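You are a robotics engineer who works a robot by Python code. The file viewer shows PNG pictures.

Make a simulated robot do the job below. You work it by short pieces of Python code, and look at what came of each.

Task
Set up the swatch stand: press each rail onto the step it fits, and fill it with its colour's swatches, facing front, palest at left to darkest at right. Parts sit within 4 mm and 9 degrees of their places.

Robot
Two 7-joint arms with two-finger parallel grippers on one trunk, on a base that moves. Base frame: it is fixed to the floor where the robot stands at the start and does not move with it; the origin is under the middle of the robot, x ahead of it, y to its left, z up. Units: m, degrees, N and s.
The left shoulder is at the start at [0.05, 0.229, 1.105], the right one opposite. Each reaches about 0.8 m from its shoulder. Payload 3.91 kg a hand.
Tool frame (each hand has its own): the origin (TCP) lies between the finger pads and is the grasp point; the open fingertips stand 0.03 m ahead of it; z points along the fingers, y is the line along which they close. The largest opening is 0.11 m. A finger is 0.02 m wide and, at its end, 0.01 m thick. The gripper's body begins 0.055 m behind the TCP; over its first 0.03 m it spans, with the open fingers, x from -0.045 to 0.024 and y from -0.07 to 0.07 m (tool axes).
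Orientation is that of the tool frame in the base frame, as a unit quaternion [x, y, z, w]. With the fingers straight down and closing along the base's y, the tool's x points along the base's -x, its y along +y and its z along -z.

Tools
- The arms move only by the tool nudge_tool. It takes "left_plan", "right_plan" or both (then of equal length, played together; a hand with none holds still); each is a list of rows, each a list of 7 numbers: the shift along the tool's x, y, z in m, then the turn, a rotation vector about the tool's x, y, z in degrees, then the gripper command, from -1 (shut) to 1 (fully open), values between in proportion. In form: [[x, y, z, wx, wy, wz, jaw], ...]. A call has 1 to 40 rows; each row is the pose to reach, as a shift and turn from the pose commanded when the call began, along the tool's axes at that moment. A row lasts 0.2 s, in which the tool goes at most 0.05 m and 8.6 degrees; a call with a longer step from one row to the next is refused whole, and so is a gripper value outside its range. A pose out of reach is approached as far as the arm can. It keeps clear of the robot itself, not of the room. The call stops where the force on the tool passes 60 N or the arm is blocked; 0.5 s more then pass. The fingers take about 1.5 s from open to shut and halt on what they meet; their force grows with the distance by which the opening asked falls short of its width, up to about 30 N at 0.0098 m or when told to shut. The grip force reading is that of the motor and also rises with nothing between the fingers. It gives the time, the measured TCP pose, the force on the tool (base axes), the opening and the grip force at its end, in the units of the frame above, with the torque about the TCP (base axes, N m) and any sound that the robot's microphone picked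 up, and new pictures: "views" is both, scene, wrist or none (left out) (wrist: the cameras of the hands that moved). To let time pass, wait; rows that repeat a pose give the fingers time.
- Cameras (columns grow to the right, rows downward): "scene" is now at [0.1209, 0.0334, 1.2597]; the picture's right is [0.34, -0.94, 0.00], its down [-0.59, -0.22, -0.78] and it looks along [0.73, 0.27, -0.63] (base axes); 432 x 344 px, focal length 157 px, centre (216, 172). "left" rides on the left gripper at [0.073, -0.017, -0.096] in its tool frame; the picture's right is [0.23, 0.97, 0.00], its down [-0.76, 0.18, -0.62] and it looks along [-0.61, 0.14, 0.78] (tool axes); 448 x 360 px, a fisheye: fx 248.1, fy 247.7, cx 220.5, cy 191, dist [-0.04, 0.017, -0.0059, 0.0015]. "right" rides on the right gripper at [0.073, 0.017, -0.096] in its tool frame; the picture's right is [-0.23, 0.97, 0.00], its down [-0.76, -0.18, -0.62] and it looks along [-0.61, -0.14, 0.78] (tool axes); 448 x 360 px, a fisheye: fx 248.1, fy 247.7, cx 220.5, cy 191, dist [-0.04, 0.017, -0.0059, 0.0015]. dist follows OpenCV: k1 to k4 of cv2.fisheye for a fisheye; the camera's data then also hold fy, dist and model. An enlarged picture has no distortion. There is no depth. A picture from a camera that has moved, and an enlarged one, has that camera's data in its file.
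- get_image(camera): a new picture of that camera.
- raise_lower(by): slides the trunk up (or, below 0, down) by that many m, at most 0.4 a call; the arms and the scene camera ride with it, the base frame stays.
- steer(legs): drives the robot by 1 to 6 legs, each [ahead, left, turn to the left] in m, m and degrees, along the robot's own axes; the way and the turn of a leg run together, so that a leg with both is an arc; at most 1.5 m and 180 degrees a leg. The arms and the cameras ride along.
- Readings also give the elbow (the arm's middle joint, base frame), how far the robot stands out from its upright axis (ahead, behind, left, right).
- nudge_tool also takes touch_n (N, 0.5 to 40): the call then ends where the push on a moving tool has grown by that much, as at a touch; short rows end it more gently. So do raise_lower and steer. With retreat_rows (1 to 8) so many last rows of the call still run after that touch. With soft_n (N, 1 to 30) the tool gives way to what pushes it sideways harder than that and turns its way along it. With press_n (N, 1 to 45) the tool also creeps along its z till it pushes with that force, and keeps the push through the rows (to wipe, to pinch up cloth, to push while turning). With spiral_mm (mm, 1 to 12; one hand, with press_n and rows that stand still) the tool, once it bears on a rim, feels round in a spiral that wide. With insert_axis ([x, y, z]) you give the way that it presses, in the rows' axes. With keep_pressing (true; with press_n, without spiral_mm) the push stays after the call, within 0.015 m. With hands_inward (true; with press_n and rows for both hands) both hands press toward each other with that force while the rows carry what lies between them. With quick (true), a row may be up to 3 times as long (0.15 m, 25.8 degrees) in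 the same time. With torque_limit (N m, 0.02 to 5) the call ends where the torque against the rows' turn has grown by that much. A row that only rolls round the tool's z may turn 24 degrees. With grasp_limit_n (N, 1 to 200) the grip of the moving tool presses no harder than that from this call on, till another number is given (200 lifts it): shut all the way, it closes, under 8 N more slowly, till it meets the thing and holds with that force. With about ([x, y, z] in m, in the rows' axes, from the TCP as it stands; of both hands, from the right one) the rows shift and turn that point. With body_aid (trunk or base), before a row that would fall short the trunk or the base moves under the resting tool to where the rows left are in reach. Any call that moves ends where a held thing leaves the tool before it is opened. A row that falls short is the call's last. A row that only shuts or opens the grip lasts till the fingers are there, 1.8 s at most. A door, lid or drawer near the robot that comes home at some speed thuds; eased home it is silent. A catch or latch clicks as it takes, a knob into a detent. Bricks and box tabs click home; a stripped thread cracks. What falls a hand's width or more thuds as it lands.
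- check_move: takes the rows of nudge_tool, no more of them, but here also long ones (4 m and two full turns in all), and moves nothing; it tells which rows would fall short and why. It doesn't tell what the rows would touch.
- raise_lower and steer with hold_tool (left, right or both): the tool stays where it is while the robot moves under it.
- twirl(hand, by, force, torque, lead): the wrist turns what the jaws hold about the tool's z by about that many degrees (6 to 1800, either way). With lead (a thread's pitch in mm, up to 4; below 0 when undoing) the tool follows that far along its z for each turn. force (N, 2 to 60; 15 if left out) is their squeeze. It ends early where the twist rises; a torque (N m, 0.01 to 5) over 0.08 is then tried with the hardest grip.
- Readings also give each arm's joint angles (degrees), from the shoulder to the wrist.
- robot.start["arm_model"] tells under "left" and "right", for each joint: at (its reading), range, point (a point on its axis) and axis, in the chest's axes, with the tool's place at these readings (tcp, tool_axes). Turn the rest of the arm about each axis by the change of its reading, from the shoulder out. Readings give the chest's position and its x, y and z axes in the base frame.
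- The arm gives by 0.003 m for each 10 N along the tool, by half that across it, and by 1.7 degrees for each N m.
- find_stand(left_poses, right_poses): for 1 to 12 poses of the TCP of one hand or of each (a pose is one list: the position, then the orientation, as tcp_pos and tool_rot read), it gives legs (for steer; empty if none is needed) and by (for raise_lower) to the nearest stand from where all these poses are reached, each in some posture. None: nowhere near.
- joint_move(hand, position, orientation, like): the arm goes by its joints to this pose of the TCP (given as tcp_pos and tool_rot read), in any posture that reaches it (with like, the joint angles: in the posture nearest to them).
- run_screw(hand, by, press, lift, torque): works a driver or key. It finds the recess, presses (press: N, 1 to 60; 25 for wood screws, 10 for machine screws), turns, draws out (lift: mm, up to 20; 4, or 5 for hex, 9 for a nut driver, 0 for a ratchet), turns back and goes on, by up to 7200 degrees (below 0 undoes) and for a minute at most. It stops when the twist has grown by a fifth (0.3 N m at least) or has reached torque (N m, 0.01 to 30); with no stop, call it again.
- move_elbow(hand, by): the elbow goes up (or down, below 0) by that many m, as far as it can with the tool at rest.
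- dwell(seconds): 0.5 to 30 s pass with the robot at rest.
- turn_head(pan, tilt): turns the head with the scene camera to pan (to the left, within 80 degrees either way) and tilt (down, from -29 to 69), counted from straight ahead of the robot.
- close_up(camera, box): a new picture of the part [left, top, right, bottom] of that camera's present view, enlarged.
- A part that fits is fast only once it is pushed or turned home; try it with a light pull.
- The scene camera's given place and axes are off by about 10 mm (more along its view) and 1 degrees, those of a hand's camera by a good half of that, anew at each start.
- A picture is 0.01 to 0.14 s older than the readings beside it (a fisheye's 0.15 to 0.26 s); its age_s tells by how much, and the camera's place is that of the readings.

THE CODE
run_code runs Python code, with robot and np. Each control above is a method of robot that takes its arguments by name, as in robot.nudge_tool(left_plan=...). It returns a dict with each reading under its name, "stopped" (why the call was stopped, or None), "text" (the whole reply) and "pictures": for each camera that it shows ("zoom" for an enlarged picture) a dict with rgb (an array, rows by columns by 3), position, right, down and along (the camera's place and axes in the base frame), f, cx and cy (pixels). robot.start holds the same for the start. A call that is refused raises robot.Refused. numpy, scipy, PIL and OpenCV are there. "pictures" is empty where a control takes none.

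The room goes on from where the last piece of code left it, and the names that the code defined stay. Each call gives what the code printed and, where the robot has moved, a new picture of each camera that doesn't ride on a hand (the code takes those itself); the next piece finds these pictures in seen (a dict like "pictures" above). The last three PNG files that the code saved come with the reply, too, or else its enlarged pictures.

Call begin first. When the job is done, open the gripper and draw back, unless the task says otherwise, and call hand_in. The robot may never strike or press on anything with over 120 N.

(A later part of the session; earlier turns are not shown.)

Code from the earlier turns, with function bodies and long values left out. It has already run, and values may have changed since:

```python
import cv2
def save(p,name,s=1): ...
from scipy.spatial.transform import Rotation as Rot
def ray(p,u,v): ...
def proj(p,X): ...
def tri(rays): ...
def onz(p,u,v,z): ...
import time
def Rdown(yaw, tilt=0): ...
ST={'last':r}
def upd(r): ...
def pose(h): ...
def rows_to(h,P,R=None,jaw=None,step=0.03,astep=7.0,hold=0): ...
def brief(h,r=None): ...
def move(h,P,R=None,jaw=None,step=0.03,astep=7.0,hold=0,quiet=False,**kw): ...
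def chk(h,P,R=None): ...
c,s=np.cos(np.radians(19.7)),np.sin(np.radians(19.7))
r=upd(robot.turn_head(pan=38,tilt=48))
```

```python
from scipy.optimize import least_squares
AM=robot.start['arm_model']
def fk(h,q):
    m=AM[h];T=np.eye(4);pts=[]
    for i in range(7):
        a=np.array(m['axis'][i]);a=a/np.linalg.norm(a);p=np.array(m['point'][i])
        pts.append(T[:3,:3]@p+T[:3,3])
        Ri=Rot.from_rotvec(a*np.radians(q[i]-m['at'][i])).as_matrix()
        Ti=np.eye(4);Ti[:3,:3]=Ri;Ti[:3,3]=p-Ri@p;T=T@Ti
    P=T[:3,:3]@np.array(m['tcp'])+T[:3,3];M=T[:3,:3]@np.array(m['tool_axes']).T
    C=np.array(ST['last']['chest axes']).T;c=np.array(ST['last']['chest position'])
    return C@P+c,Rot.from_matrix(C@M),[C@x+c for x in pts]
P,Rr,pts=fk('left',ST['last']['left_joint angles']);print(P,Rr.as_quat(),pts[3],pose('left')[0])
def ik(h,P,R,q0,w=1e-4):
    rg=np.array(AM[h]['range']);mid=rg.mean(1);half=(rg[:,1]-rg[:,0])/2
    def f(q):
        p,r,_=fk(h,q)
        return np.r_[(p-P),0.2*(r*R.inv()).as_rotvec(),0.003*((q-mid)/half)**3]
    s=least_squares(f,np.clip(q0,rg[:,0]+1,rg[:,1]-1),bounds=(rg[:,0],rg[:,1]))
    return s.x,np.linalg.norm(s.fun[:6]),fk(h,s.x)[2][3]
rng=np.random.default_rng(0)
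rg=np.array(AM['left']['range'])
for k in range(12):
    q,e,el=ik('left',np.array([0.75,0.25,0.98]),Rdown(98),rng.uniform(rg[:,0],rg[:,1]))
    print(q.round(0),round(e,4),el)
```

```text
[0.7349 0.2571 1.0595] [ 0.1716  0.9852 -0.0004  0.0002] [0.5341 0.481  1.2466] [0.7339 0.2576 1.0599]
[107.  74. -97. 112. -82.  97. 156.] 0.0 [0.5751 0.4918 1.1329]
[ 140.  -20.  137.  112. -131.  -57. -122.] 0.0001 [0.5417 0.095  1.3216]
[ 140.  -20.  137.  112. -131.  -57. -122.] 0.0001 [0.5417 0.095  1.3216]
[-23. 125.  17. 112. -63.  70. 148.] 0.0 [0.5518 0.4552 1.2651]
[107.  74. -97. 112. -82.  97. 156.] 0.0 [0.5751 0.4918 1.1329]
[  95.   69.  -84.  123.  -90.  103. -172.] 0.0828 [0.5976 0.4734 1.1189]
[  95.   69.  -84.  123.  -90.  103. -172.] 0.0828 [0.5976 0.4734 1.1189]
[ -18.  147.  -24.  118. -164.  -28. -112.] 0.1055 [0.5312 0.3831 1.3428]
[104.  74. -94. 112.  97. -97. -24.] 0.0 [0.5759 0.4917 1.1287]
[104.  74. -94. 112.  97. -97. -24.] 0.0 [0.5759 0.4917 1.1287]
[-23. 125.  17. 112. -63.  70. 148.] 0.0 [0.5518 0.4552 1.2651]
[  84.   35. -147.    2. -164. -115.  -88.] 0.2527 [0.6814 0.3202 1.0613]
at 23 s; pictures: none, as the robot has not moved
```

```python
q,e,el=ik('left',np.array([0.73,0.25,1.06]),Rdown(98),np.array([104,74,-94,112,97,-97,-24.]))
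print(q,e,el)
r=upd(robot.joint_move(hand='left',position=[0.73,0.25,1.06],orientation=list(Rdown(98).as_quat()),like=list(map(float,q))))
print(r['text'])
for yaw in (98,):
    for P in [[0.93,0.29,0.97],[0.945,0.20,0.97],[0.94,0.25,0.86],[0.53,0.2,0.79],[0.58,0.15,0.79],[0.69,0.08,0.82],[0.73,0.08,0.92],[0.65,0.36,0.82]]:
        print(yaw,P,chk('left',P,Rdown(yaw)))
```

```text
[ 120.8913   72.4826  -98.2088  111.3487  106.696  -106.309   -21.5611] 4.0526427020201505e-05 [0.572  0.4896 1.1601]
time_s: 27.8
left_tcp_pos: [0.73, 0.2491, 1.0598]
left_tool_rot: [0.657, 0.754, -0.001, 0.0]
left_force: [0.0, -0.4, 0.2]
left_wrist_torque: [0.02, 0.01, 0.01]
left_opening: 0.1103
left_grip_force: 0.0
left_joint angles: [118.4, 72.3, -94.9, 110.8, 106.4, -107.4, -21.6]
left_elbow: [0.5746, 0.489, 1.1558]
right_tcp_pos: [0.4651, -0.3408, 1.079]
right_tool_rot: [0.939, 0.343, 0.0, 0.002]
right_force: [0.9, -0.6, 0.5]
right_wrist_torque: [0.02, 0.01, -0.05]
right_opening: 0.1102
right_grip_force: 0.0
right_joint angles: [129.2, 71.1, -99.5, 121.7, -64.6, 106.6, -6.8]
right_elbow: [0.2191, -0.4813, 1.1726]
trunk travel left (down, up): [-0.326, 0.177]
robot x, y, heading: [0.2571, 0.0527, -19.8]
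stands out: [0.446, 0.295, 0.581, 0.58]
chest position: [0.2555, 0.0522, 1.1026]
chest axes: [[0.9407, -0.3392, 0.0001], [0.3392, 0.9407, 0.0], [-0.0001, 0.0, 1.0]]
head pan, tilt: [38.0, 48.0]
98 [0.93, 0.29, 0.97] every row is in reach
98 [0.945, 0.2, 0.97] every row is in reach
98 [0.94, 0.25, 0.86] every row is in reach
98 [0.53, 0.2, 0.79] left hand would fall short: row 5, 6, 7 (row 5: joint 4 at its end (1 is at the shoulder); short by 0.029 m and 0.0 degrees; the last pose is in reach with the trunk moved by 0.05 m; with body_aid the robot looks for a place from which the rows are in reach)
98 [0.58, 0.15, 0.79] every row is in reach
98 [0.69, 0.08, 0.82] every row is in reach
98 [0.73, 0.08, 0.92] every row is in reach
98 [0.65, 0.36, 0.82] every row is in reach
at 28 s; pictures: scene
```

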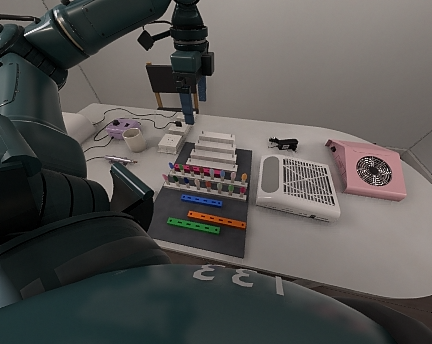

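```python
r=move('left',[0.70,0.24,0.98],Rdown(98),views='wrist')
p=r['pictures']['left'];save(p,'left.png',2)
print({k:(v if k!='rgb' else v.shape) for k,v in p.items()})
r=robot.close_up(camera='left',box=[110,40,340,225])
p=r['pictures']['zoom'];save(p,'z.png',2)
print({k:(v if k!='rgb' else v.shape) for k,v in p.items()})
print(r['text'])
```

```text
left t 28.9 p [0.6979 0.2419 0.9786] yaw 97.87 z [-0.0015  0.0013 -1.    ] F [0.5, 0.3, 0.3] T [-0.01, 0.03, 0.01] open 0.1103 grip 0.1 stop None
{'position': array([0.6711, 0.3116, 1.0745]), 'right': array([0.9331, 0.3595, 0.    ]), 'down': array([ 0.2812, -0.7302,  0.6227]), 'along': array([ 0.2239, -0.581 , -0.7825]), 'f': 248.1, 'cx': 220.5, 'cy': 191.0, 'fy': 247.7, 'dist': array([-0.04  ,  0.017 , -0.0059,  0.0015]), 'model': 'fisheye', 'age_s': 0.238, 'rgb': (360, 448, 3)}
{'position': array([0.6711, 0.3116, 1.0745]), 'right': array([0.9331, 0.3595, 0.    ]), 'down': array([ 0.2812, -0.7302,  0.6227]), 'along': array([ 0.2239, -0.581 , -0.7825]), 'f': 373.2, 'cx': 213.1, 'cy': 344.0, 'age_s': 0.238, 'rgb': (448, 448, 3)}
1.50 times; it has an f, cx and cy of its own
at 29 s; pictures: scene, left.png, z.png
```

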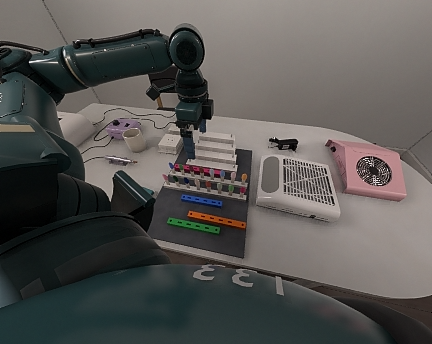

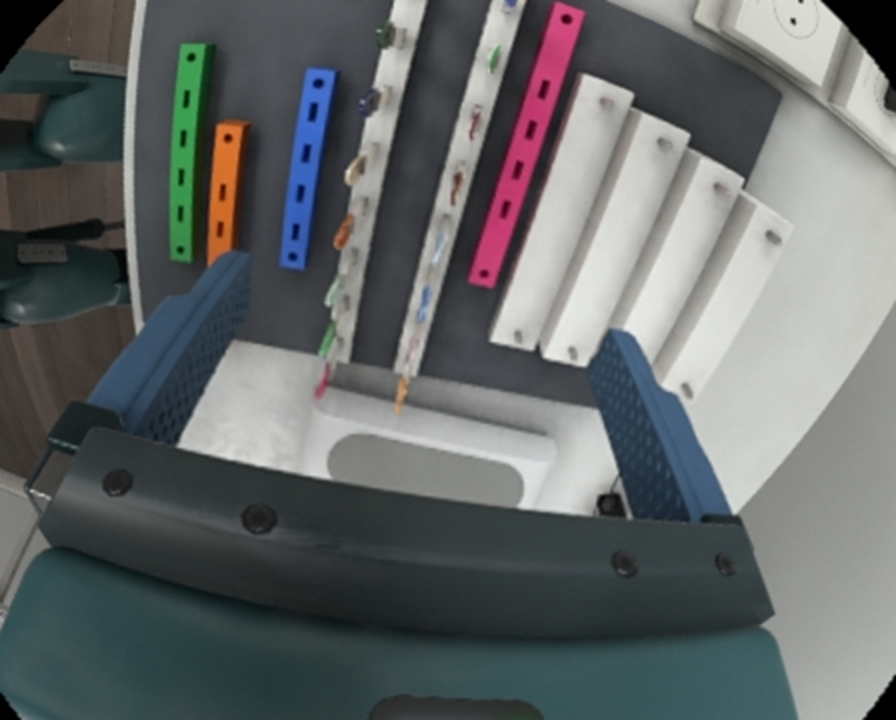

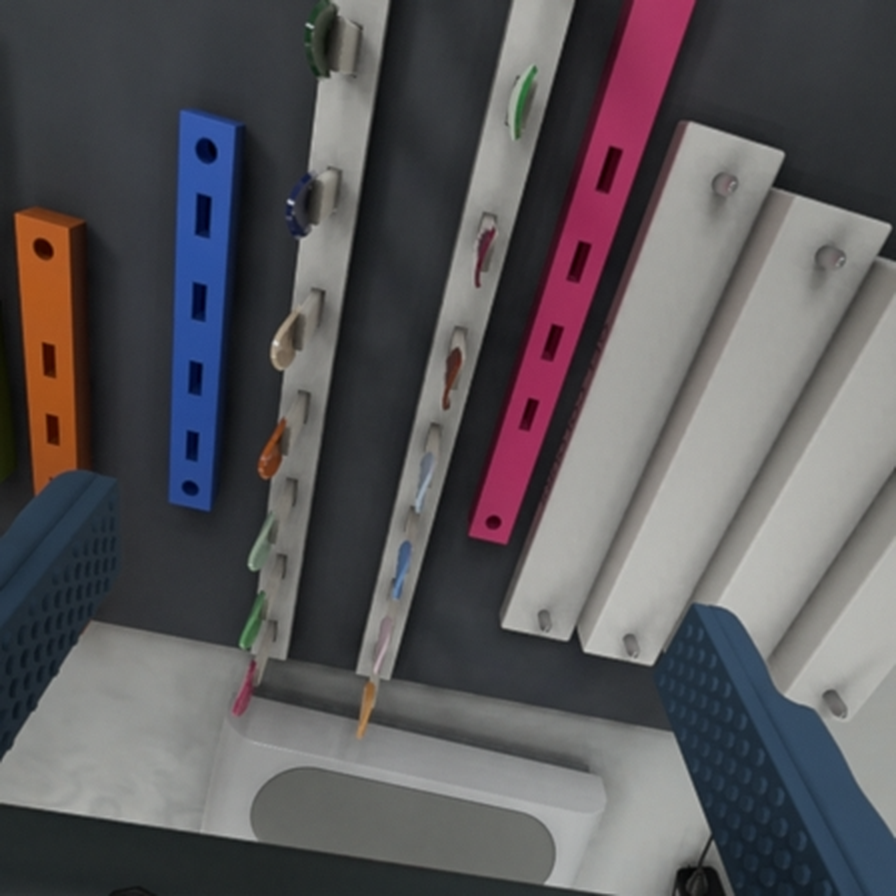

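```python
def zoom(cam,box,name=None,s=2):
    r=robot.close_up(camera=cam,box=[float(b) for b in box]);p=r['pictures']['zoom']
    if name: save(p,name,s)
    return p
zoom('left',[175,0,265,75],'a.png');zoom('left',[160,65,250,140],'b.png');zoom('left',[145,130,235,210],'c.png')
```

```text
at 29 s; pictures: a.png, b.png, c.png
```

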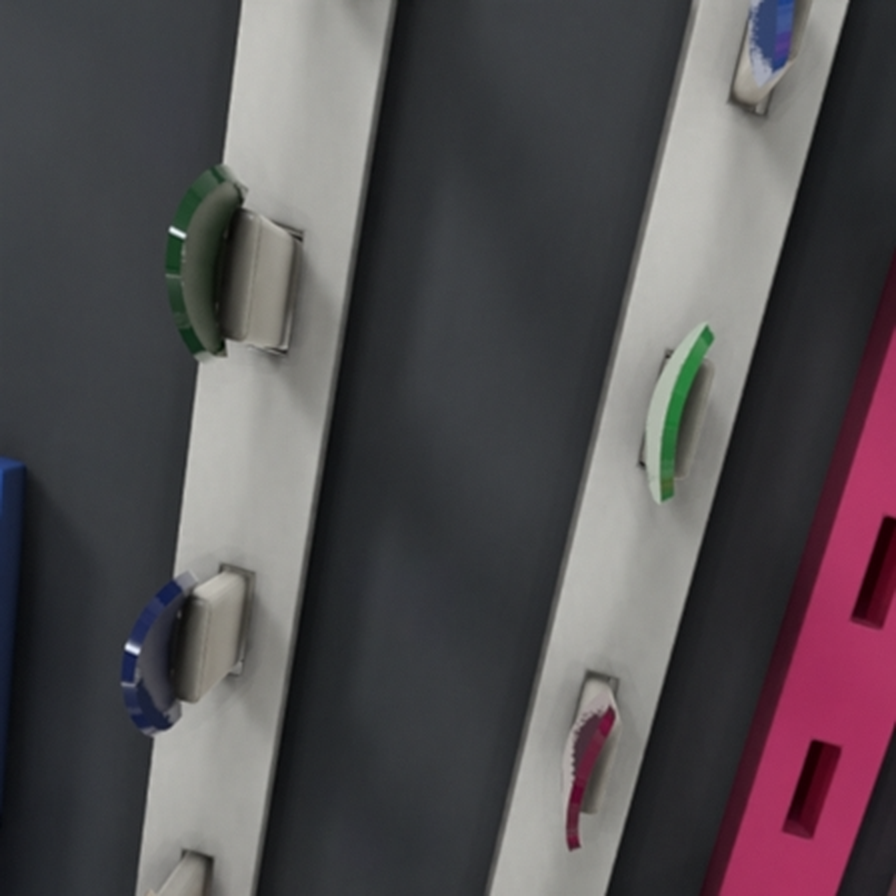

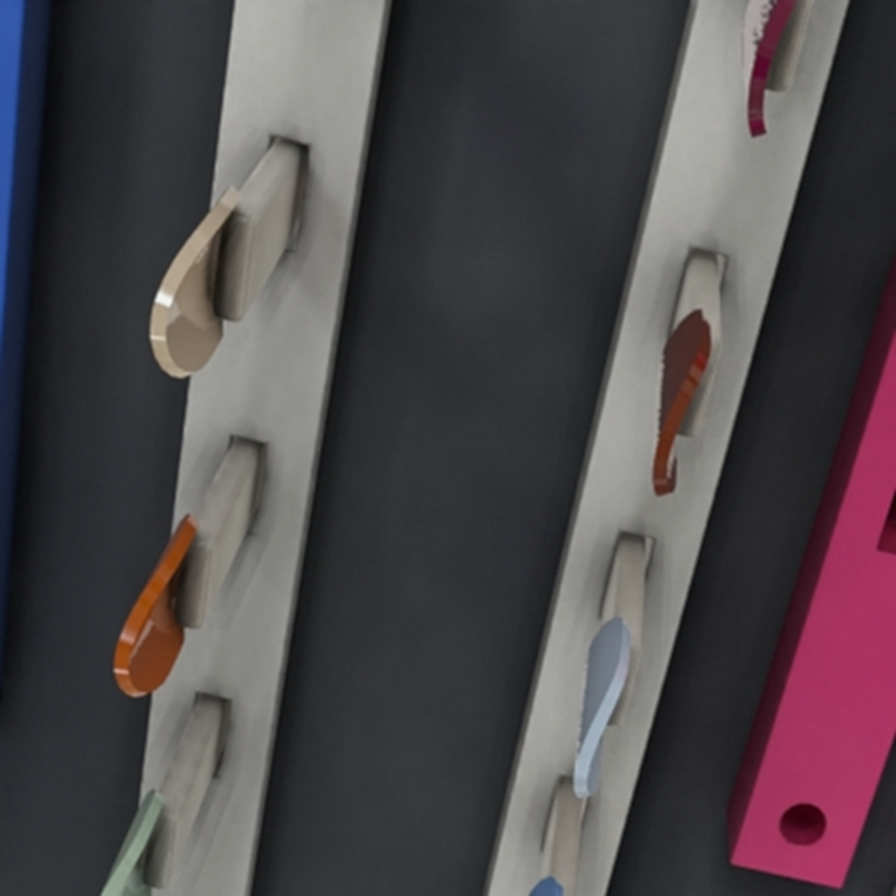

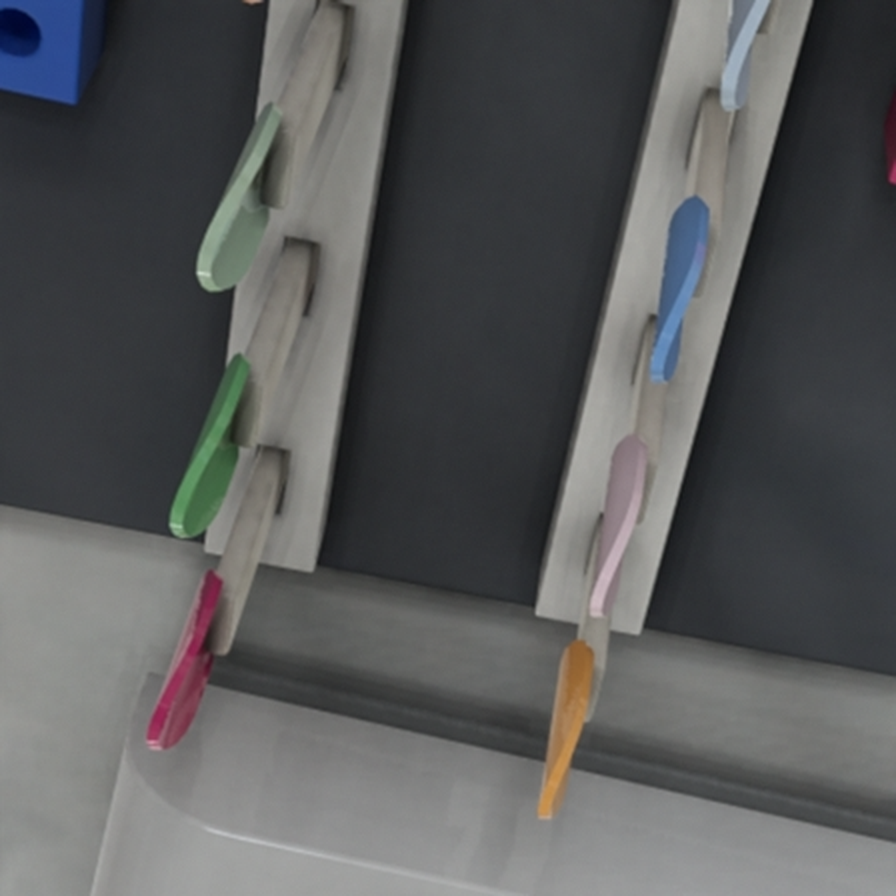

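```python
A=robot.get_image(camera='left')['pictures']['left']
r=move('left',[0.64,0.17,0.96],Rdown(98),views='wrist',hold=3)
B=r['pictures']['left'];save(B,'left.png',2);save(A,'a.png',2)
print(r['text'])
```

```text
left t 30.3 p [0.6432 0.1695 0.9615] yaw 98.28 z [ 0.  0. -1.] F [-0.3, 0.0, -0.2] T [-0.02, -0.03, 0.01] open 0.1103 grip 0.0 stop None
time_s: 30.3
left_tcp_pos: [0.6432, 0.1695, 0.9615]
left_tool_rot: [0.654, 0.756, 0.0, 0.0]
left_force: [-0.3, 0.0, -0.2]
left_mean force: [-0.27, -0.35, 0.04]
left_wrist_torque: [-0.02, -0.03, 0.01]
left_opening: 0.1103
left_grip_force: 0.0
left_joint angles: [105.7, 67.5, -97.4, 133.7, 99.2, -91.0, 4.0]
left_elbow: [0.6003, 0.4689, 1.1421]
right_tcp_pos: [0.4653, -0.3408, 1.0788]
right_tool_rot: [0.939, 0.343, 0.0, 0.002]
right_force: [1.1, -0.4, -0.8]
right_mean force: [-0.12, 0.06, 0.12]
right_wrist_torque: [0.03, 0.0, 0.03]
right_opening: 0.1102
right_grip_force: 0.0
right_joint angles: [128.7, 71.4, -99.9, 122.2, -65.2, 106.0, -6.8]
right_elbow: [0.2168, -0.4839, 1.1783]
left joints allow a turn about the tool's z of: [170.0, -170.0]
trunk travel left (down, up): [-0.326, 0.177]
robot x, y, heading: [0.2571, 0.0527, -19.8]
stands out: [0.406, 0.295, 0.568, 0.581]
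chest position: [0.256, 0.0522, 1.1076]
chest axes: [[0.9407, -0.3392, 0.0], [0.3392, 0.9407, 0.0001], [0.0, -0.0001, 1.0]]
head pan, tilt: [38.0, 48.0]
at 30 s; pictures: scene, left.png, a.png
```

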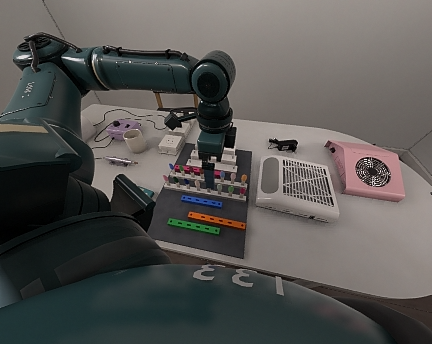

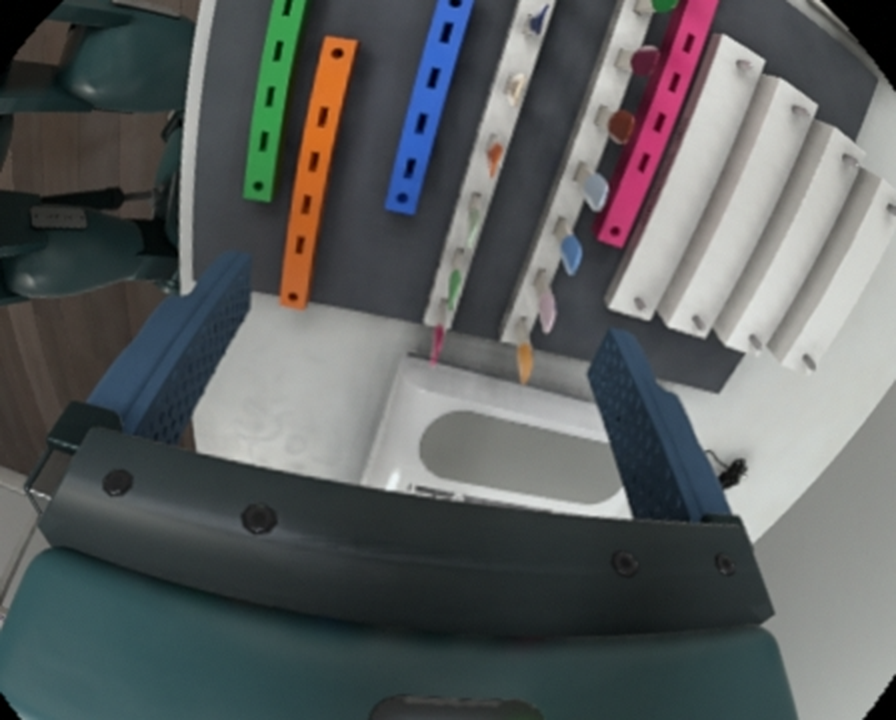

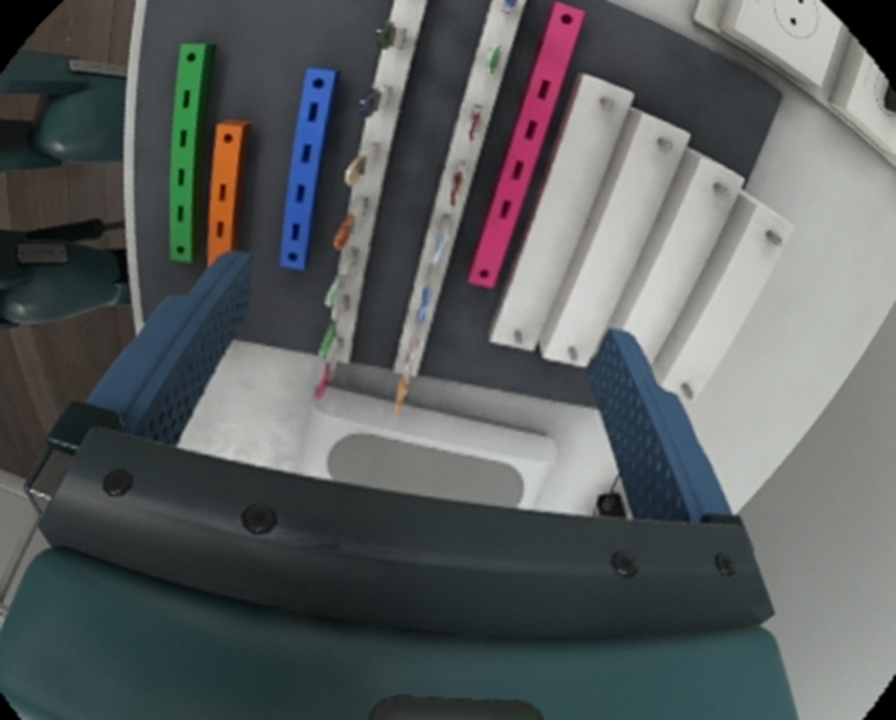

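```python
for n,a,b in [('gR',(180,250),(258,185)),('oL',(228,138),(337,53)),('bR',(293,257),(402,198)),('pR',(484,274),(615,231)),('pin1R',(518,336),(641,303)),('pin4R',(687,390),(810,362)),('pin1L',(607,101),(744,64))]:
    print(n,tri([ray(A,a[0]/2,a[1]/2),ray(B,b[0]/2,b[1]/2)]))
for z in (0.77,0.775,0.78):
  print(z)
  for n,p,a in [('gL',A,(191,57)),('gR',B,(258,185)),('oL',B,(337,53)),('oR',B,(293,297)),('bL',A,(318,83)),('bR',B,(402,198)),('pL',A,(566,19)),('pR',A,(484,274))]:
    print(n,onz(p,a[0]/2,a[1]/2,z))
```

```text
gR (array([0.5365, 0.1292, 0.7667]), [0.001073746983197297, 0.0010737469831973256])
oL (array([0.5604, 0.2223, 0.7702]), [0.0008418884775683698, 0.000841888477568349])
bR (array([0.6252, 0.1501, 0.7699]), [0.001638007501154914, 0.0016380075011549317])
pR (array([0.7511, 0.1855, 0.7786]), [0.0023065776266183603, 0.002306577626618406])
pin1R (array([0.7927, 0.1507, 0.7828]), [0.00292942329202999, 0.0029294232920299692])
pin4R (array([0.8911, 0.1921, 0.8486]), [0.0033611935472734585, 0.0033611935472734134])
pin1L (array([0.7705, 0.3246, 0.7849]), [0.0021338785324726828, 0.0021338785324729694])
0.77
gL [0.5191 0.2719 0.77  ]
gR [0.5382 0.1298 0.77  ]
oL [0.5611 0.2218 0.77  ]
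oR [0.5792 0.0588 0.77  ]
bL [0.608  0.2718 0.77  ]
bR [0.6263 0.1489 0.77  ]
pL [0.729  0.3634 0.77  ]
pR [0.7517 0.1838 0.77  ]
0.775
gL [0.5216 0.2725 0.775 ]
gR [0.5396 0.1317 0.775 ]
oL [0.562  0.2221 0.775 ]
oR [0.5798 0.062  0.775 ]
bL [0.609  0.2725 0.775 ]
bR [0.6261 0.1505 0.775 ]
pL [0.728  0.3626 0.775 ]
pR [0.7504 0.1859 0.775 ]
0.78
gL [0.5241 0.2732 0.78  ]
gR [0.5409 0.1336 0.78  ]
oL [0.563  0.2224 0.78  ]
oR [0.5804 0.0651 0.78  ]
bL [0.6101 0.2731 0.78  ]
bR [0.626  0.1521 0.78  ]
pL [0.7271 0.3617 0.78  ]
pR [0.7491 0.188  0.78  ]
at 30 s; pictures: none, as the robot has not moved
```

```python
from scipy import ndimage as ndi
CAL={'left':np.zeros(6),'scene':np.zeros(6),'right':np.zeros(6)}
def cal(p,cam='left',c=None):
    c=CAL[cam] if c is None else c
    M=np.c_[p['right'],p['down'],p['along']]
    U,_,Vt=np.linalg.svd(M);M=U@Vt
    M2=M@Rot.from_rotvec(c[:3]).as_matrix()
    q=dict(p);q['position']=np.array(p['position'])+M@c[3:6];q['right'],q['down'],q['along']=M2.T
    return q
YAW=8.0
def ortho(p,C,w,h,res=1e-4,yaw=None):
    # top view on plane z=C[2]; picture up = mat ahead, picture right = mat right
    a=np.radians(YAW if yaw is None else yaw);ex=np.array([np.cos(a),np.sin(a),0]);ey=np.array([-np.sin(a),np.cos(a),0])
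    nw,nh=int(round(w/res)),int(round(h/res))
    j,i=np.meshgrid(np.arange(nw),np.arange(nh))
    f=lambda j,i: np.array(C)+np.multiply.outer(-(np.asarray(j)-(nw-1)/2)*res,ey)+np.multiply.outer(-(np.asarray(i)-(nh-1)/2)*res,ex)
    uv=proj(p,f(j,i).reshape(-1,3)).reshape(nh,nw,2).astype(np.float32)-0.5
    return cv2.remap(p['rgb'],uv[...,0],uv[...,1],cv2.INTER_CUBIC),f
def zoom_at(cam,full,X,half=37,name=None,s=2):
    u,v=proj(cal(full,cam),X)[0];H,W=full['rgb'].shape[:2]
    if not(4<u<W-4 and 4<v<H-4): return None
    hh=half*H/W
    u=np.clip(u,half,W-half);v=np.clip(v,hh,H-hh)
    return zoom(cam,[u-half,v-hh,u+half,v+hh],name,s)
def find_hole(p,X,cam='left',w=0.024,amin=12,amax=45):
    pc=cal(p,cam);im,f=ortho(pc,X,w,w)
    g=im.astype(float).max(2);hsv=cv2.cvtColor(im,cv2.COLOR_RGB2HSV)
    sat=(hsv[...,1]>120)
    if sat.sum()<2000: return None,im
    top=np.percentile(g[sat],70)
    m=ndi.gaussian_filter(g,1)<0.78*top
    lab,n=ndi.label(m);best=None
    for k in range(1,n+1):
        mk=ndi.binary_fill_holes(lab==k);a=mk.sum()/100
        if not amin<a<amax or mk[0].any() or mk[-1].any() or mk[:,0].any() or mk[:,-1].any(): continue
        ii,jj=np.nonzero(mk);ev=np.linalg.eigvalsh(np.cov(ii,jj))
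        if ev[1]/ev[0]>1.5: continue
        best=(jj.mean(),ii.mean(),a)
    if best is None: return None,im
    im=im.copy();cv2.circle(im,(int(round(best[0])),int(round(best[1]))),int(np.sqrt(best[2]*100/np.pi)),(255,255,255),1)
    return (proj(pc,f(best[0],best[1]))[0],best[2]),im
H0={'gL':[0.5216,0.2725],'gR':[0.5396,0.1317],'oL':[0.562,0.2221],'oR':[0.5798,0.062],'bL':[0.609,0.2725],'bR':[0.6261,0.1505],'pL':[0.728,0.3626],'pR':[0.7504,0.1859]}
H={k:np.r_[v,0.775] for k,v in H0.items()}
OBS=[];VIEWS=[]
def collect():
    full=robot.get_image(camera='left')['pictures']['left'];vi=len(VIEWS);VIEWS.append((full,pose('left')));ims=[]
    for k,X in H.items():
        z=zoom_at('left',full,X)
        if z is None: ims.append(np.zeros((240,240,3),np.uint8));continue
        res,im=find_hole(z,X);ims.append(im)
        if res is not None: OBS.append((vi,k,z,res[0],res[1]))
    return np.hstack(ims)
def go(P,R=None,h='left',tol=0.0004,**kw):
    r=move(h,P,R,hold=2,quiet=True,**kw)
    for _ in range(2):
        if r['stopped']: break
        p,Rr=pose(h)
        if np.linalg.norm(p-P)<tol and (R is None or np.degrees((Rr.inv()*R).magnitude())<0.2): break
        r=move(h,P,R,hold=2,quiet=True)
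    return r
t=time.time();rows=[collect()];print(time.time()-t)
go([0.68,0.28,0.96],Rdown(98));brief('left');rows.append(collect())
save(np.vstack(rows),'h.png',0.7);print([(o[0],o[1],round(o[4],1)) for o in OBS])
```

```text
4.233645915985107
left t 33.0 p [0.6799 0.2793 0.9607] yaw 97.87 z [ 0.0015 -0.0013 -1.    ] F [0.6, -0.6, 0.6] T [-0.01, 0.02, 0.0] open 0.1103 grip 0.0 stop None
[(0, 'gR', np.float64(38.6)), (0, 'oL', np.float64(39.9)), (0, 'oR', np.float64(38.6)), (0, 'bR', np.float64(40.2)), (0, 'pR', np.float64(39.7)), (1, 'gL', np.float64(38.7)), (1, 'oL', np.float64(39.2)), (1, 'oR', np.float64(38.9)), (1, 'bL', np.float64(40.4)), (1, 'bR', np.float64(40.3)), (1, 'pL', np.float64(40.7)), (1, 'pR', np.float64(39.5))]
at 33 s; pictures: scene, h.png
```

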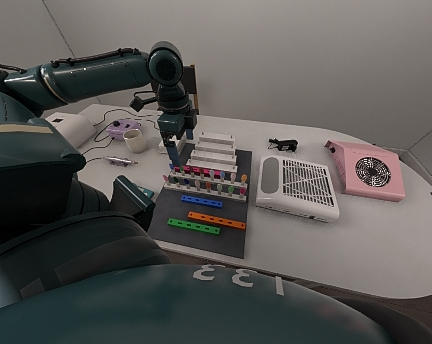

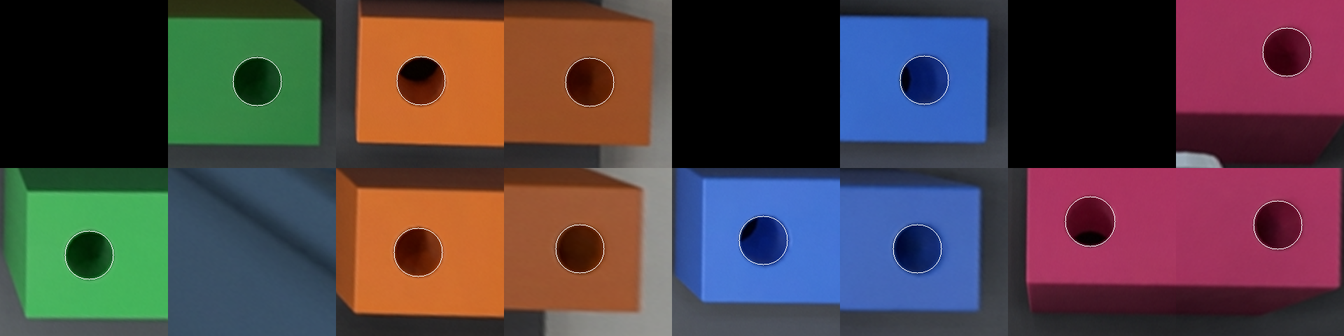

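```python
def Rt_(yaw,tx=0,ty=0): return Rdown(yaw)*Rot.from_rotvec(np.radians([tx,ty,0]))
plan=[([0.74,0.28,0.93],Rt_(98)),([0.72,0.22,0.95],Rt_(50)),([0.68,0.22,0.96],Rt_(10)),([0.68,0.20,1.02],Rt_(60,0,15)),([0.66,0.2,0.93],Rt_(98,0,20)),([0.66,0.22,0.96],Rt_(140)),([0.66,0.22,0.98],Rt_(185))]
rows=[]
for P,R in plan:
    c=chk('left',P,R)
    if 'every row' not in c: print(P,c);continue
    go(np.array(P),R);brief('left');rows.append(collect())
save(np.vstack(rows),'h.png',0.5);print(len(OBS))
```

```text
left t 35.5 p [0.7382 0.2797 0.9292] yaw 98.27 z [-0.0034  0.0083 -1.    ] F [-0.2, -1.0, 0.8] T [-0.02, 0.03, 0.0] open 0.1103 grip 0.1 stop None
left t 38.8 p [0.7195 0.2188 0.9517] yaw 50.31 z [-0.0027  0.001  -1.    ] F [0.2, 0.9, 0.5] T [0.0, 0.01, -0.01] open 0.1103 grip 0.0 stop None
left t 41.9 p [0.6805 0.2209 0.9594] yaw 9.98 z [ 0.004   0.0003 -1.    ] F [-0.7, 0.4, 0.3] T [-0.01, -0.01, -0.03] open 0.1103 grip 0.1 stop None
left t 45.4 p [0.6809 0.2009 1.0188] yaw 59.90 z [ 0.1281  0.2226 -0.9665] F [-1.2, 0.7, -0.1] T [-0.01, -0.02, 0.01] open 0.1103 grip 0.0 stop None
left t 48.6 p [0.6595 0.2007 0.9295] yaw 97.94 z [-0.0427  0.335  -0.9412] F [0.4, -0.1, -0.4] T [-0.01, 0.0, 0.01] open 0.1103 grip 0.0 stop None
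left t 51.9 p [0.6591 0.2191 0.9614] yaw 140.01 z [-0.0021 -0.0056 -1.    ] F [0.0, 0.4, 0.1] T [0.0, 0.02, 0.0] open 0.1103 grip 0.1 stop None
left t 55.2 p [0.6602 0.2193 0.9791] yaw -174.96 z [ 0.0018  0.0041 -1.    ] F [-0.1, 0.1, 0.1] T [0.03, 0.0, -0.03] open 0.1103 grip 0.0 stop None
59
at 55 s; pictures: scene, h.png
```

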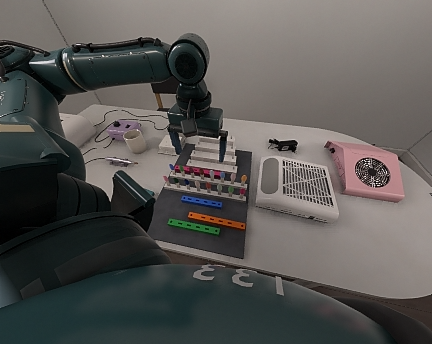

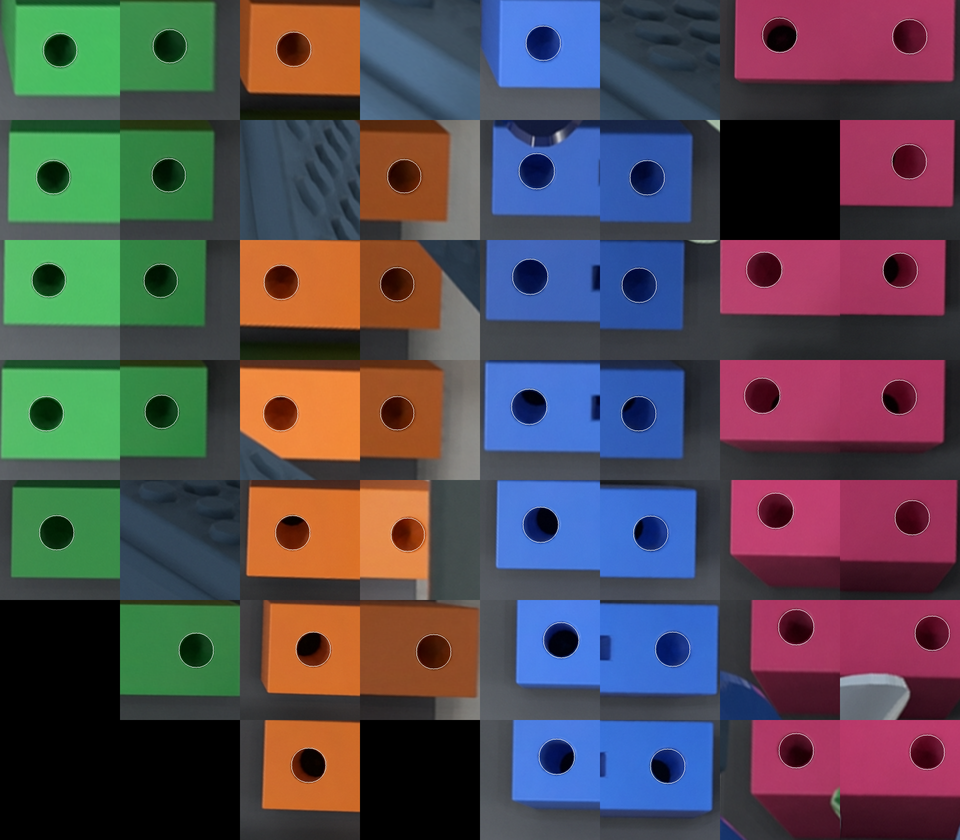

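```python
keys=list(H)
def ba(perview=None,fscale=False):
    nv=len(VIEWS)
    def unpack(x):
        c=x[:6];Hs={k:x[6+3*i:9+3*i] for i,k in enumerate(keys)};o=6+3*len(keys)
        return c,Hs,x[o:o+6*nv].reshape(nv,6),x[-1]
    def f(x):
        c,Hs,pv,fs=unpack(x);res=[]
        for vi,k,z,uv,a in OBS:
            q=cal(z,c=c+(pv[vi] if perview else 0))
            if fscale: q['f']=q['f']*(1+fs)
            o,d=ray(q,*uv);v=Hs[k]-o;res.append((v-d*(v@d))/1e-4)
        res=np.concatenate(res)
        sg=np.r_[[perview[0]]*3,[perview[1]]*3] if perview else np.ones(6)
        return np.r_[res,(pv/sg).ravel(),fs*10]
    x0=np.r_[np.zeros(6),np.concatenate([H[k] for k in keys]),np.zeros(6*nv),0]
    s=least_squares(f,x0,x_scale=1e-3);c,Hs,pv,fs=unpack(s.x)
    r=s.fun[:3*len(OBS)].reshape(-1,3)*0.1
    print('rms mm',np.sqrt((r**2).sum(1).mean()),'max',np.sqrt((r**2).sum(1).max()),'rot deg',np.degrees(c[:3]),'t mm',c[3:]*1e3,'fs',fs)
    if perview: print(np.c_[np.degrees(pv[:,:3]),pv[:,3:]*1e3].round(2))
    for k in keys: print(k,Hs[k])
    for c_ in 'gobp':
        d=Hs[c_+'L']-Hs[c_+'R'];print(c_,np.linalg.norm(d),np.degrees(np.arctan2(d[1],d[0]))-90)
    return c,Hs
c1,H1=ba();c2,H2=ba((0.002,0.0005))
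```

```text
rms mm 0.7631477355713135 max 1.4655537366721234 rot deg [-0.6217  0.3931 -0.1185] t mm [ 1.1074  0.1333 -6.5062] fs 0.0
gL [0.5239 0.2726 0.7787]
gR [0.5421 0.1314 0.7786]
oL [0.5641 0.2228 0.7777]
oR [0.583  0.0627 0.7808]
bL [0.6132 0.2725 0.7785]
bR [0.6291 0.1515 0.7797]
pL [0.7347 0.365  0.7794]
pR [0.7582 0.1842 0.7794]
g 0.14245735344965035 7.330241695147336
o 0.16123877710987888 6.744706583193974
b 0.12205491111562616 7.477162942374903
p 0.18238549530123985 7.400715932106692
rms mm 0.04325952447374442 max 0.08709205112501567 rot deg [-0.5272 -0.0501 -0.1679] t mm [ 3.3677  0.0257 -5.0192] fs 0.0
[[ 0.04 -0.03  0.04 -0.05 -0.21  0.58]
 [-0.03  0.    0.15 -0.16 -0.25  0.91]
 [-0.03 -0.09 -0.09 -0.22  0.49 -0.21]
 [ 0.02  0.04 -0.    0.13 -0.52 -0.06]
 [-0.03 -0.01  0.01 -0.    0.43 -0.52]
 [-0.01  0.05  0.05  0.31  0.16 -0.14]
 [ 0.04 -0.04 -0.13 -0.52 -0.15 -0.02]
 [ 0.1   0.05 -0.03  0.64 -0.5  -0.34]
 [-0.11  0.03 -0.   -0.13  0.55 -0.21]]
gL [0.5243 0.273  0.779 ]
gR [0.5423 0.1323 0.7791]
oL [0.5647 0.2235 0.779 ]
oR [0.5824 0.0627 0.779 ]
bL [0.6136 0.2727 0.7789]
bR [0.629  0.1519 0.779 ]
pL [0.7347 0.3644 0.7792]
pR [0.7577 0.1842 0.7788]
g 0.14179871152540455 7.300830125918225
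o 0.16169651486752765 6.268954400421677
b 0.1217804295765675 7.29115665467819
p 0.18171337644770827 7.286693410192001
at 55 s; pictures: none, as the robot has not moved
```

```python
CAL['left']=c2.copy();H={k:v.copy() for k,v in H2.items()};YAW=7.29
a=np.radians(YAW);EX=np.array([np.cos(a),np.sin(a),0]);EY=np.array([-np.sin(a),np.cos(a),0]);EZ=np.array([0,0,1.])
RD=Rdown(90+YAW)
r=move('left',[0.83,0.26,0.96],RD,hold=3);r=upd(robot.dwell(seconds=1));brief('left')
full=robot.get_image(camera='left')['pictures']['left'];save(full,'left.png',2)
PIN0={'1L':[0.776,0.328,0.78],'1R':[0.799,0.150,0.78],'4R':[0.897,0.192,0.845]}
zoom_at('left',full,PIN0['1L'],name='a.png');zoom_at('left',full,PIN0['4R'],name='b.png')
```

```text
left t 58.5 p [0.8308 0.2613 0.961 ] yaw 97.38 z [ 0.0043 -0.0011 -1.    ] F [-0.6, -0.2, 0.8] T [0.03, 0.0, 0.03] open 0.1103 grip 0.1 stop None
left t 59.5 p [0.8308 0.2613 0.9611] yaw 97.54 z [ 0.0043 -0.0011 -1.    ] F [-0.8, -0.3, 0.3] T [-0.01, -0.04, -0.02] open 0.1103 grip 0.1 stop None
at 60 s; pictures: scene, left.png, a.png, b.png
```

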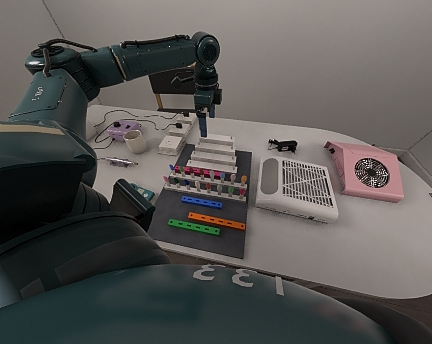

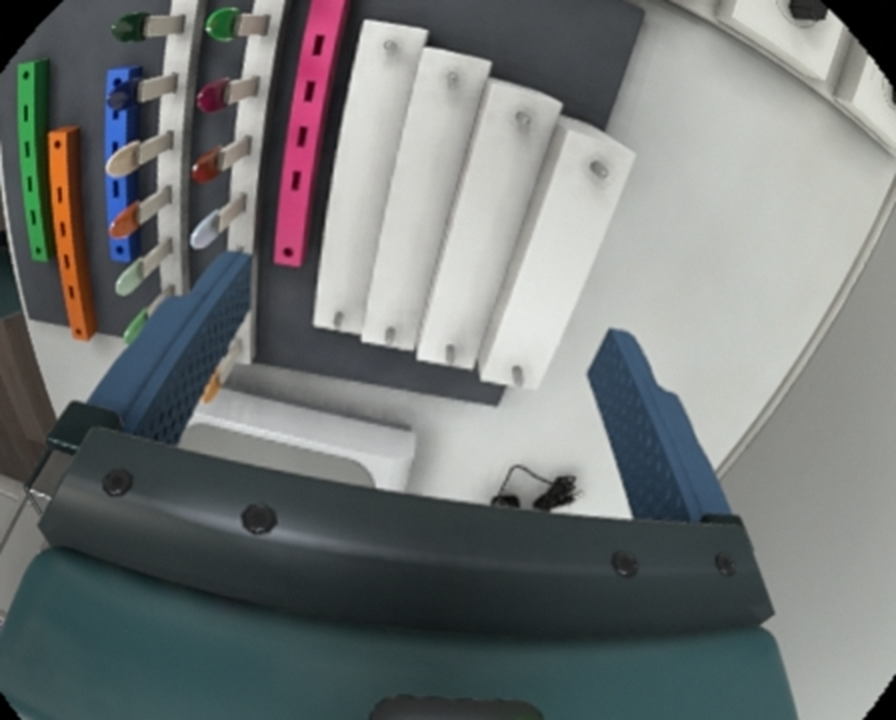

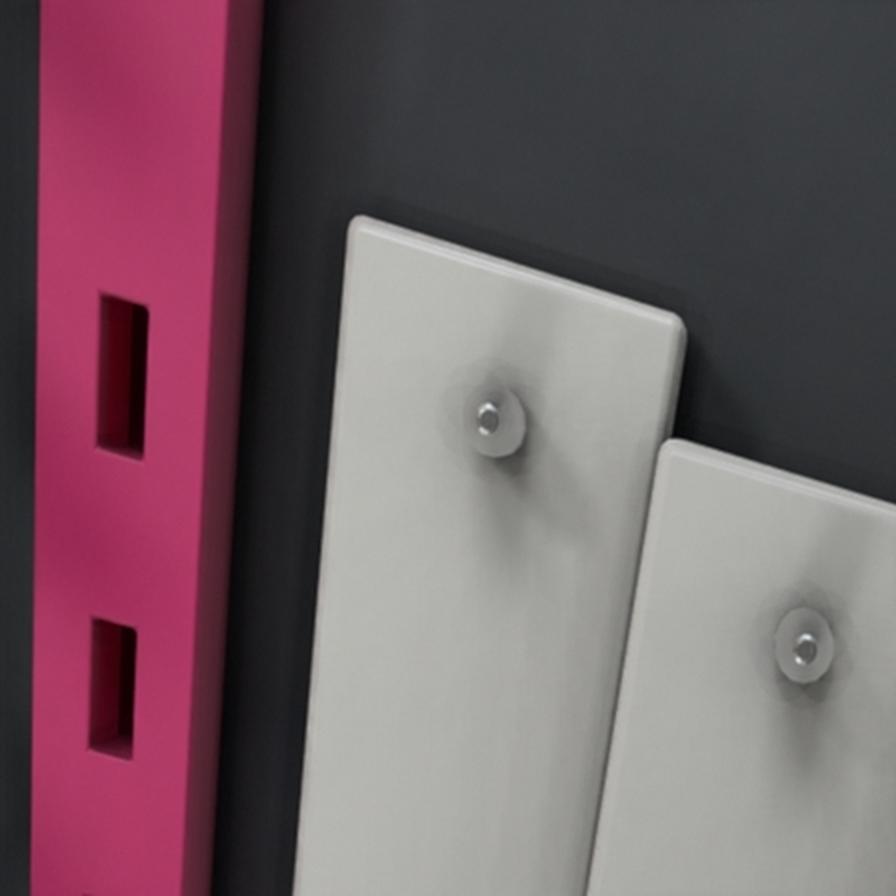

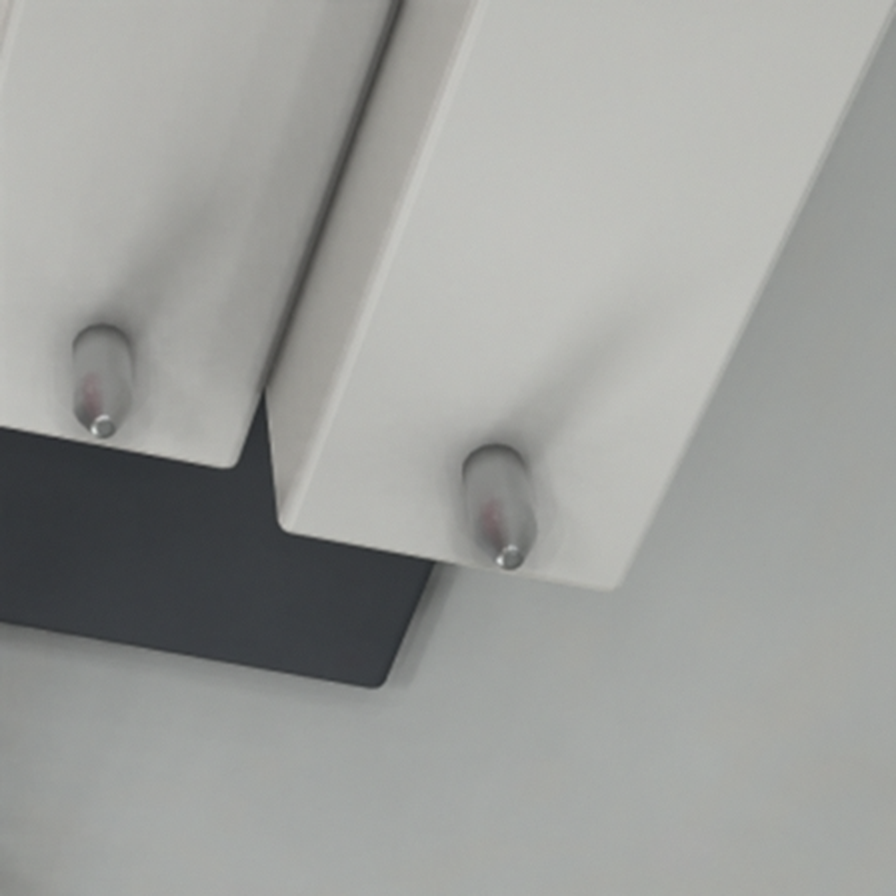

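```python
pa={'1L':(609,102),'2L':(667,143),'3L':(724,188),'4L':(779,240),'1R':(521,341),'2R':(576,358),'4R':(691,396)}
pc={'1L':(391,45),'2L':(453,78),'3L':(524,120),'4L':(602,172),'1R':(339,322),'2R':(390,339),'3R':(451,359),'4R':(519,382)}
PIN={}
for k in pc:
    r2=ray(cal(A),pa[k][0]/2,pa[k][1]/2) if k in pa else ray(cal(B),759/2,347/2)
    PIN[k],e=tri([ray(cal(full),pc[k][0]/2,pc[k][1]/2),r2]);print(k,PIN[k],e[0])
POBS=[]
def collect_pins():
    collect();vi=len(VIEWS)-1;full=VIEWS[vi][0];ims=[]
    for k,X in PIN.items():
        z=zoom_at('left',full,X)
        if z is None: ims.append(np.zeros((160,160,3),np.uint8));continue
        im,f=ortho(cal(z),X,0.016,0.016);ims.append(im);POBS.append((vi,k,z))
    return np.hstack(ims)
rows=[collect_pins()]
for P,R in [([0.80,0.17,0.96],Rdown(50)),([0.84,0.24,0.97],Rdown(10))]:
    move('left',P,R,hold=3);upd(robot.dwell(seconds=1));rows.append(collect_pins())
save(np.vstack(rows),'h.png',1)
```

```text
1L [0.7781 0.3275 0.7726] 0.0007556514615866862
2L [0.8161 0.3218 0.7937] 0.0013831785412232699
3L [0.8546 0.3166 0.8149] 0.0020346788375953054
4L [0.8931 0.311  0.8402] 0.0015453830796819939
1R [0.8019 0.1447 0.7781] 0.0013307742836847995
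2R [0.8361 0.1593 0.8012] 0.0016864403243913413
3R [0.8702 0.1761 0.831 ] 0.0003745625024188797
4R [0.9065 0.1877 0.8457] 0.002189437166870406
left t 61.6 p [0.797  0.168  0.9604] yaw 49.80 z [-0.001  -0.0027 -1.    ] F [-1.0, 0.2, -0.3] T [0.02, 0.02, -0.01] open 0.1103 grip 0.1 stop None
left t 64.5 p [0.8428 0.2419 0.9684] yaw 10.10 z [-0.0038 -0.0023 -1.    ] F [0.2, 0.3, 0.6] T [0.03, -0.01, 0.02] open 0.1103 grip 0.1 stop None
at 66 s; pictures: scene, h.png
```

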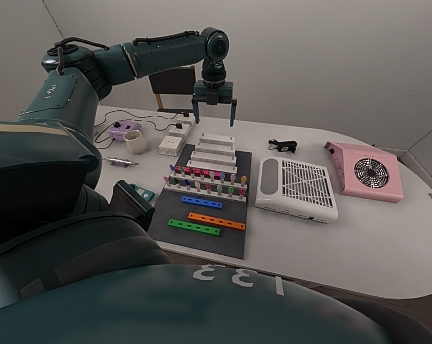

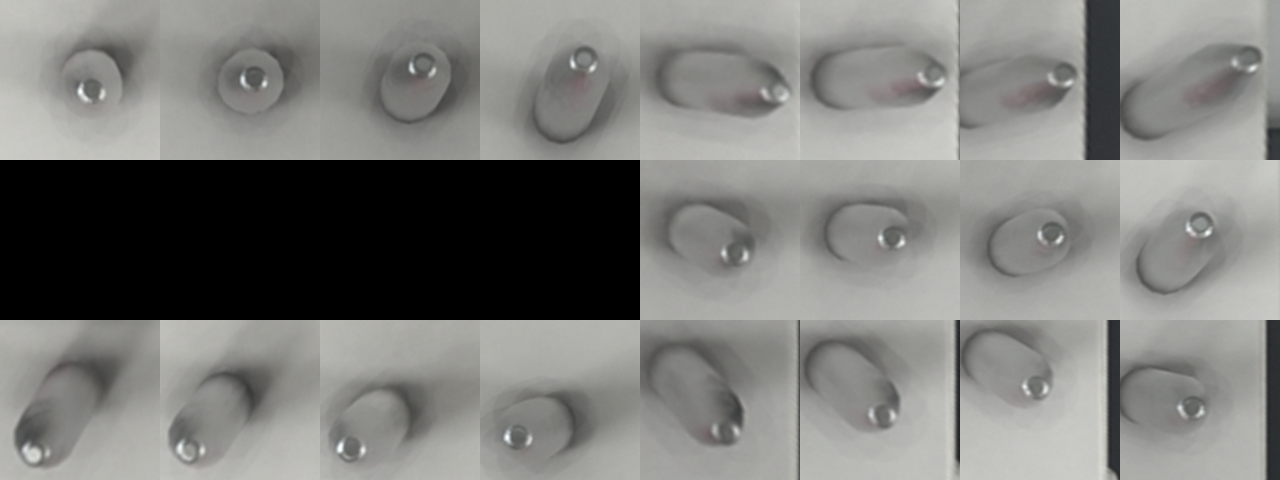

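```python
picks={0:[(91,91),(254,77),(423,64),(584,59),(776,93),(932,75),(1063,74),(1247,59)],1:[None]*4+[(736,252),(892,237),(1051,233),(1200,223)],2:[(33,454),(188,451),(350,448),(517,437),(725,432),(882,415),(1036,387),(1192,408)]}
pk=list(PIN);v0=POBS[0][0]
for vi,k,z in POBS:
    row=vi-v0;col=pk.index(k);pt=picks[row][col]
    if pt is None: continue
    im,f=ortho(cal(z),PIN[k],0.016,0.016)
    uv=proj(cal(z),f(pt[0]-160*col,pt[1]-160*row))[0]
    OBS.append((vi,k,z,uv,0))
HOLEK=list(H)
for k in PIN: H[k]=PIN[k].copy()
keys=list(H)
c3,H3=ba((0.0012,0.0005))
for s in '1234':
    d=H3[s+'L']-H3[s+'R'];m=(H3[s+'L']+H3[s+'R'])/2;print(s,np.linalg.norm(d),np.degrees(np.arctan2(d[1],d[0]))-90,m,m@EX,m@EY)
```

```text
rms mm 0.05312152635543313 max 0.16898884096263744 rot deg [-0.5202 -0.0177 -0.2767] t mm [ 3.6775 -0.0255 -5.0297] fs 0.0
[[ 0.02 -0.02  0.03 -0.14 -0.26  0.68]
 [-0.02 -0.01  0.13 -0.21 -0.35  0.95]
 [-0.01 -0.05 -0.07 -0.48  0.39 -0.25]
 [ 0.02  0.03 -0.01  0.07 -0.81 -0.08]
 [-0.04 -0.01  0.02 -0.26  0.21 -0.59]
 [-0.    0.02  0.04  0.36  0.06 -0.1 ]
 [ 0.03 -0.03 -0.13 -0.75 -0.19  0.1 ]
 [ 0.07  0.06 -0.03  0.5  -0.66 -0.26]
 [-0.08  0.03 -0.01 -0.29  0.8  -0.04]
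 [ 0.03 -0.   -0.02  0.5  -0.16  0.12]
 [-0.02 -0.03 -0.    0.07 -0.11 -0.44]
 [-0.01  0.    0.07  0.63  1.08 -0.08]]
gL [0.5242 0.2728 0.7787]
gR [0.5425 0.132  0.7787]
oL [0.5648 0.2233 0.7786]
oR [0.5828 0.0625 0.7787]
bL [0.6136 0.2727 0.7785]
bR [0.6293 0.1518 0.7786]
pL [0.7346 0.3648 0.7786]
pR [0.758  0.1844 0.7784]
1L [0.7791 0.327  0.7884]
2L [0.8162 0.3217 0.8106]
3L [0.8532 0.3164 0.8323]
4L [0.8901 0.3111 0.8542]
1R [0.8023 0.1464 0.788 ]
2R [0.8369 0.161  0.8101]
3R [0.8713 0.1757 0.8325]
4R [0.9057 0.1901 0.8542]
g 0.14194305557907666 7.421033765560608
o 0.16181548957044667 6.397585940481235
b 0.12191735668557432 7.4108235481742355
p 0.18190590745666618 7.39466060197519
1 0.18212479716601118 7.332252155919903 [0.7907 0.2367 0.7882] 0.8143421546522467 0.13445594613403158
2 0.16201909347805413 7.333644341218715 [0.8265 0.2414 0.8104] 0.8504592256647586 0.1345380355110018
3 0.14184622318104023 7.323102253093353 [0.8622 0.246  0.8324] 0.886495442923288 0.13461279033664256
4 0.12198628830708305 7.352722278128496 [0.8979 0.2506 0.8542] 0.9224294633468615 0.13461329929306612
at 66 s; pictures: none, as the robot has not moved
```

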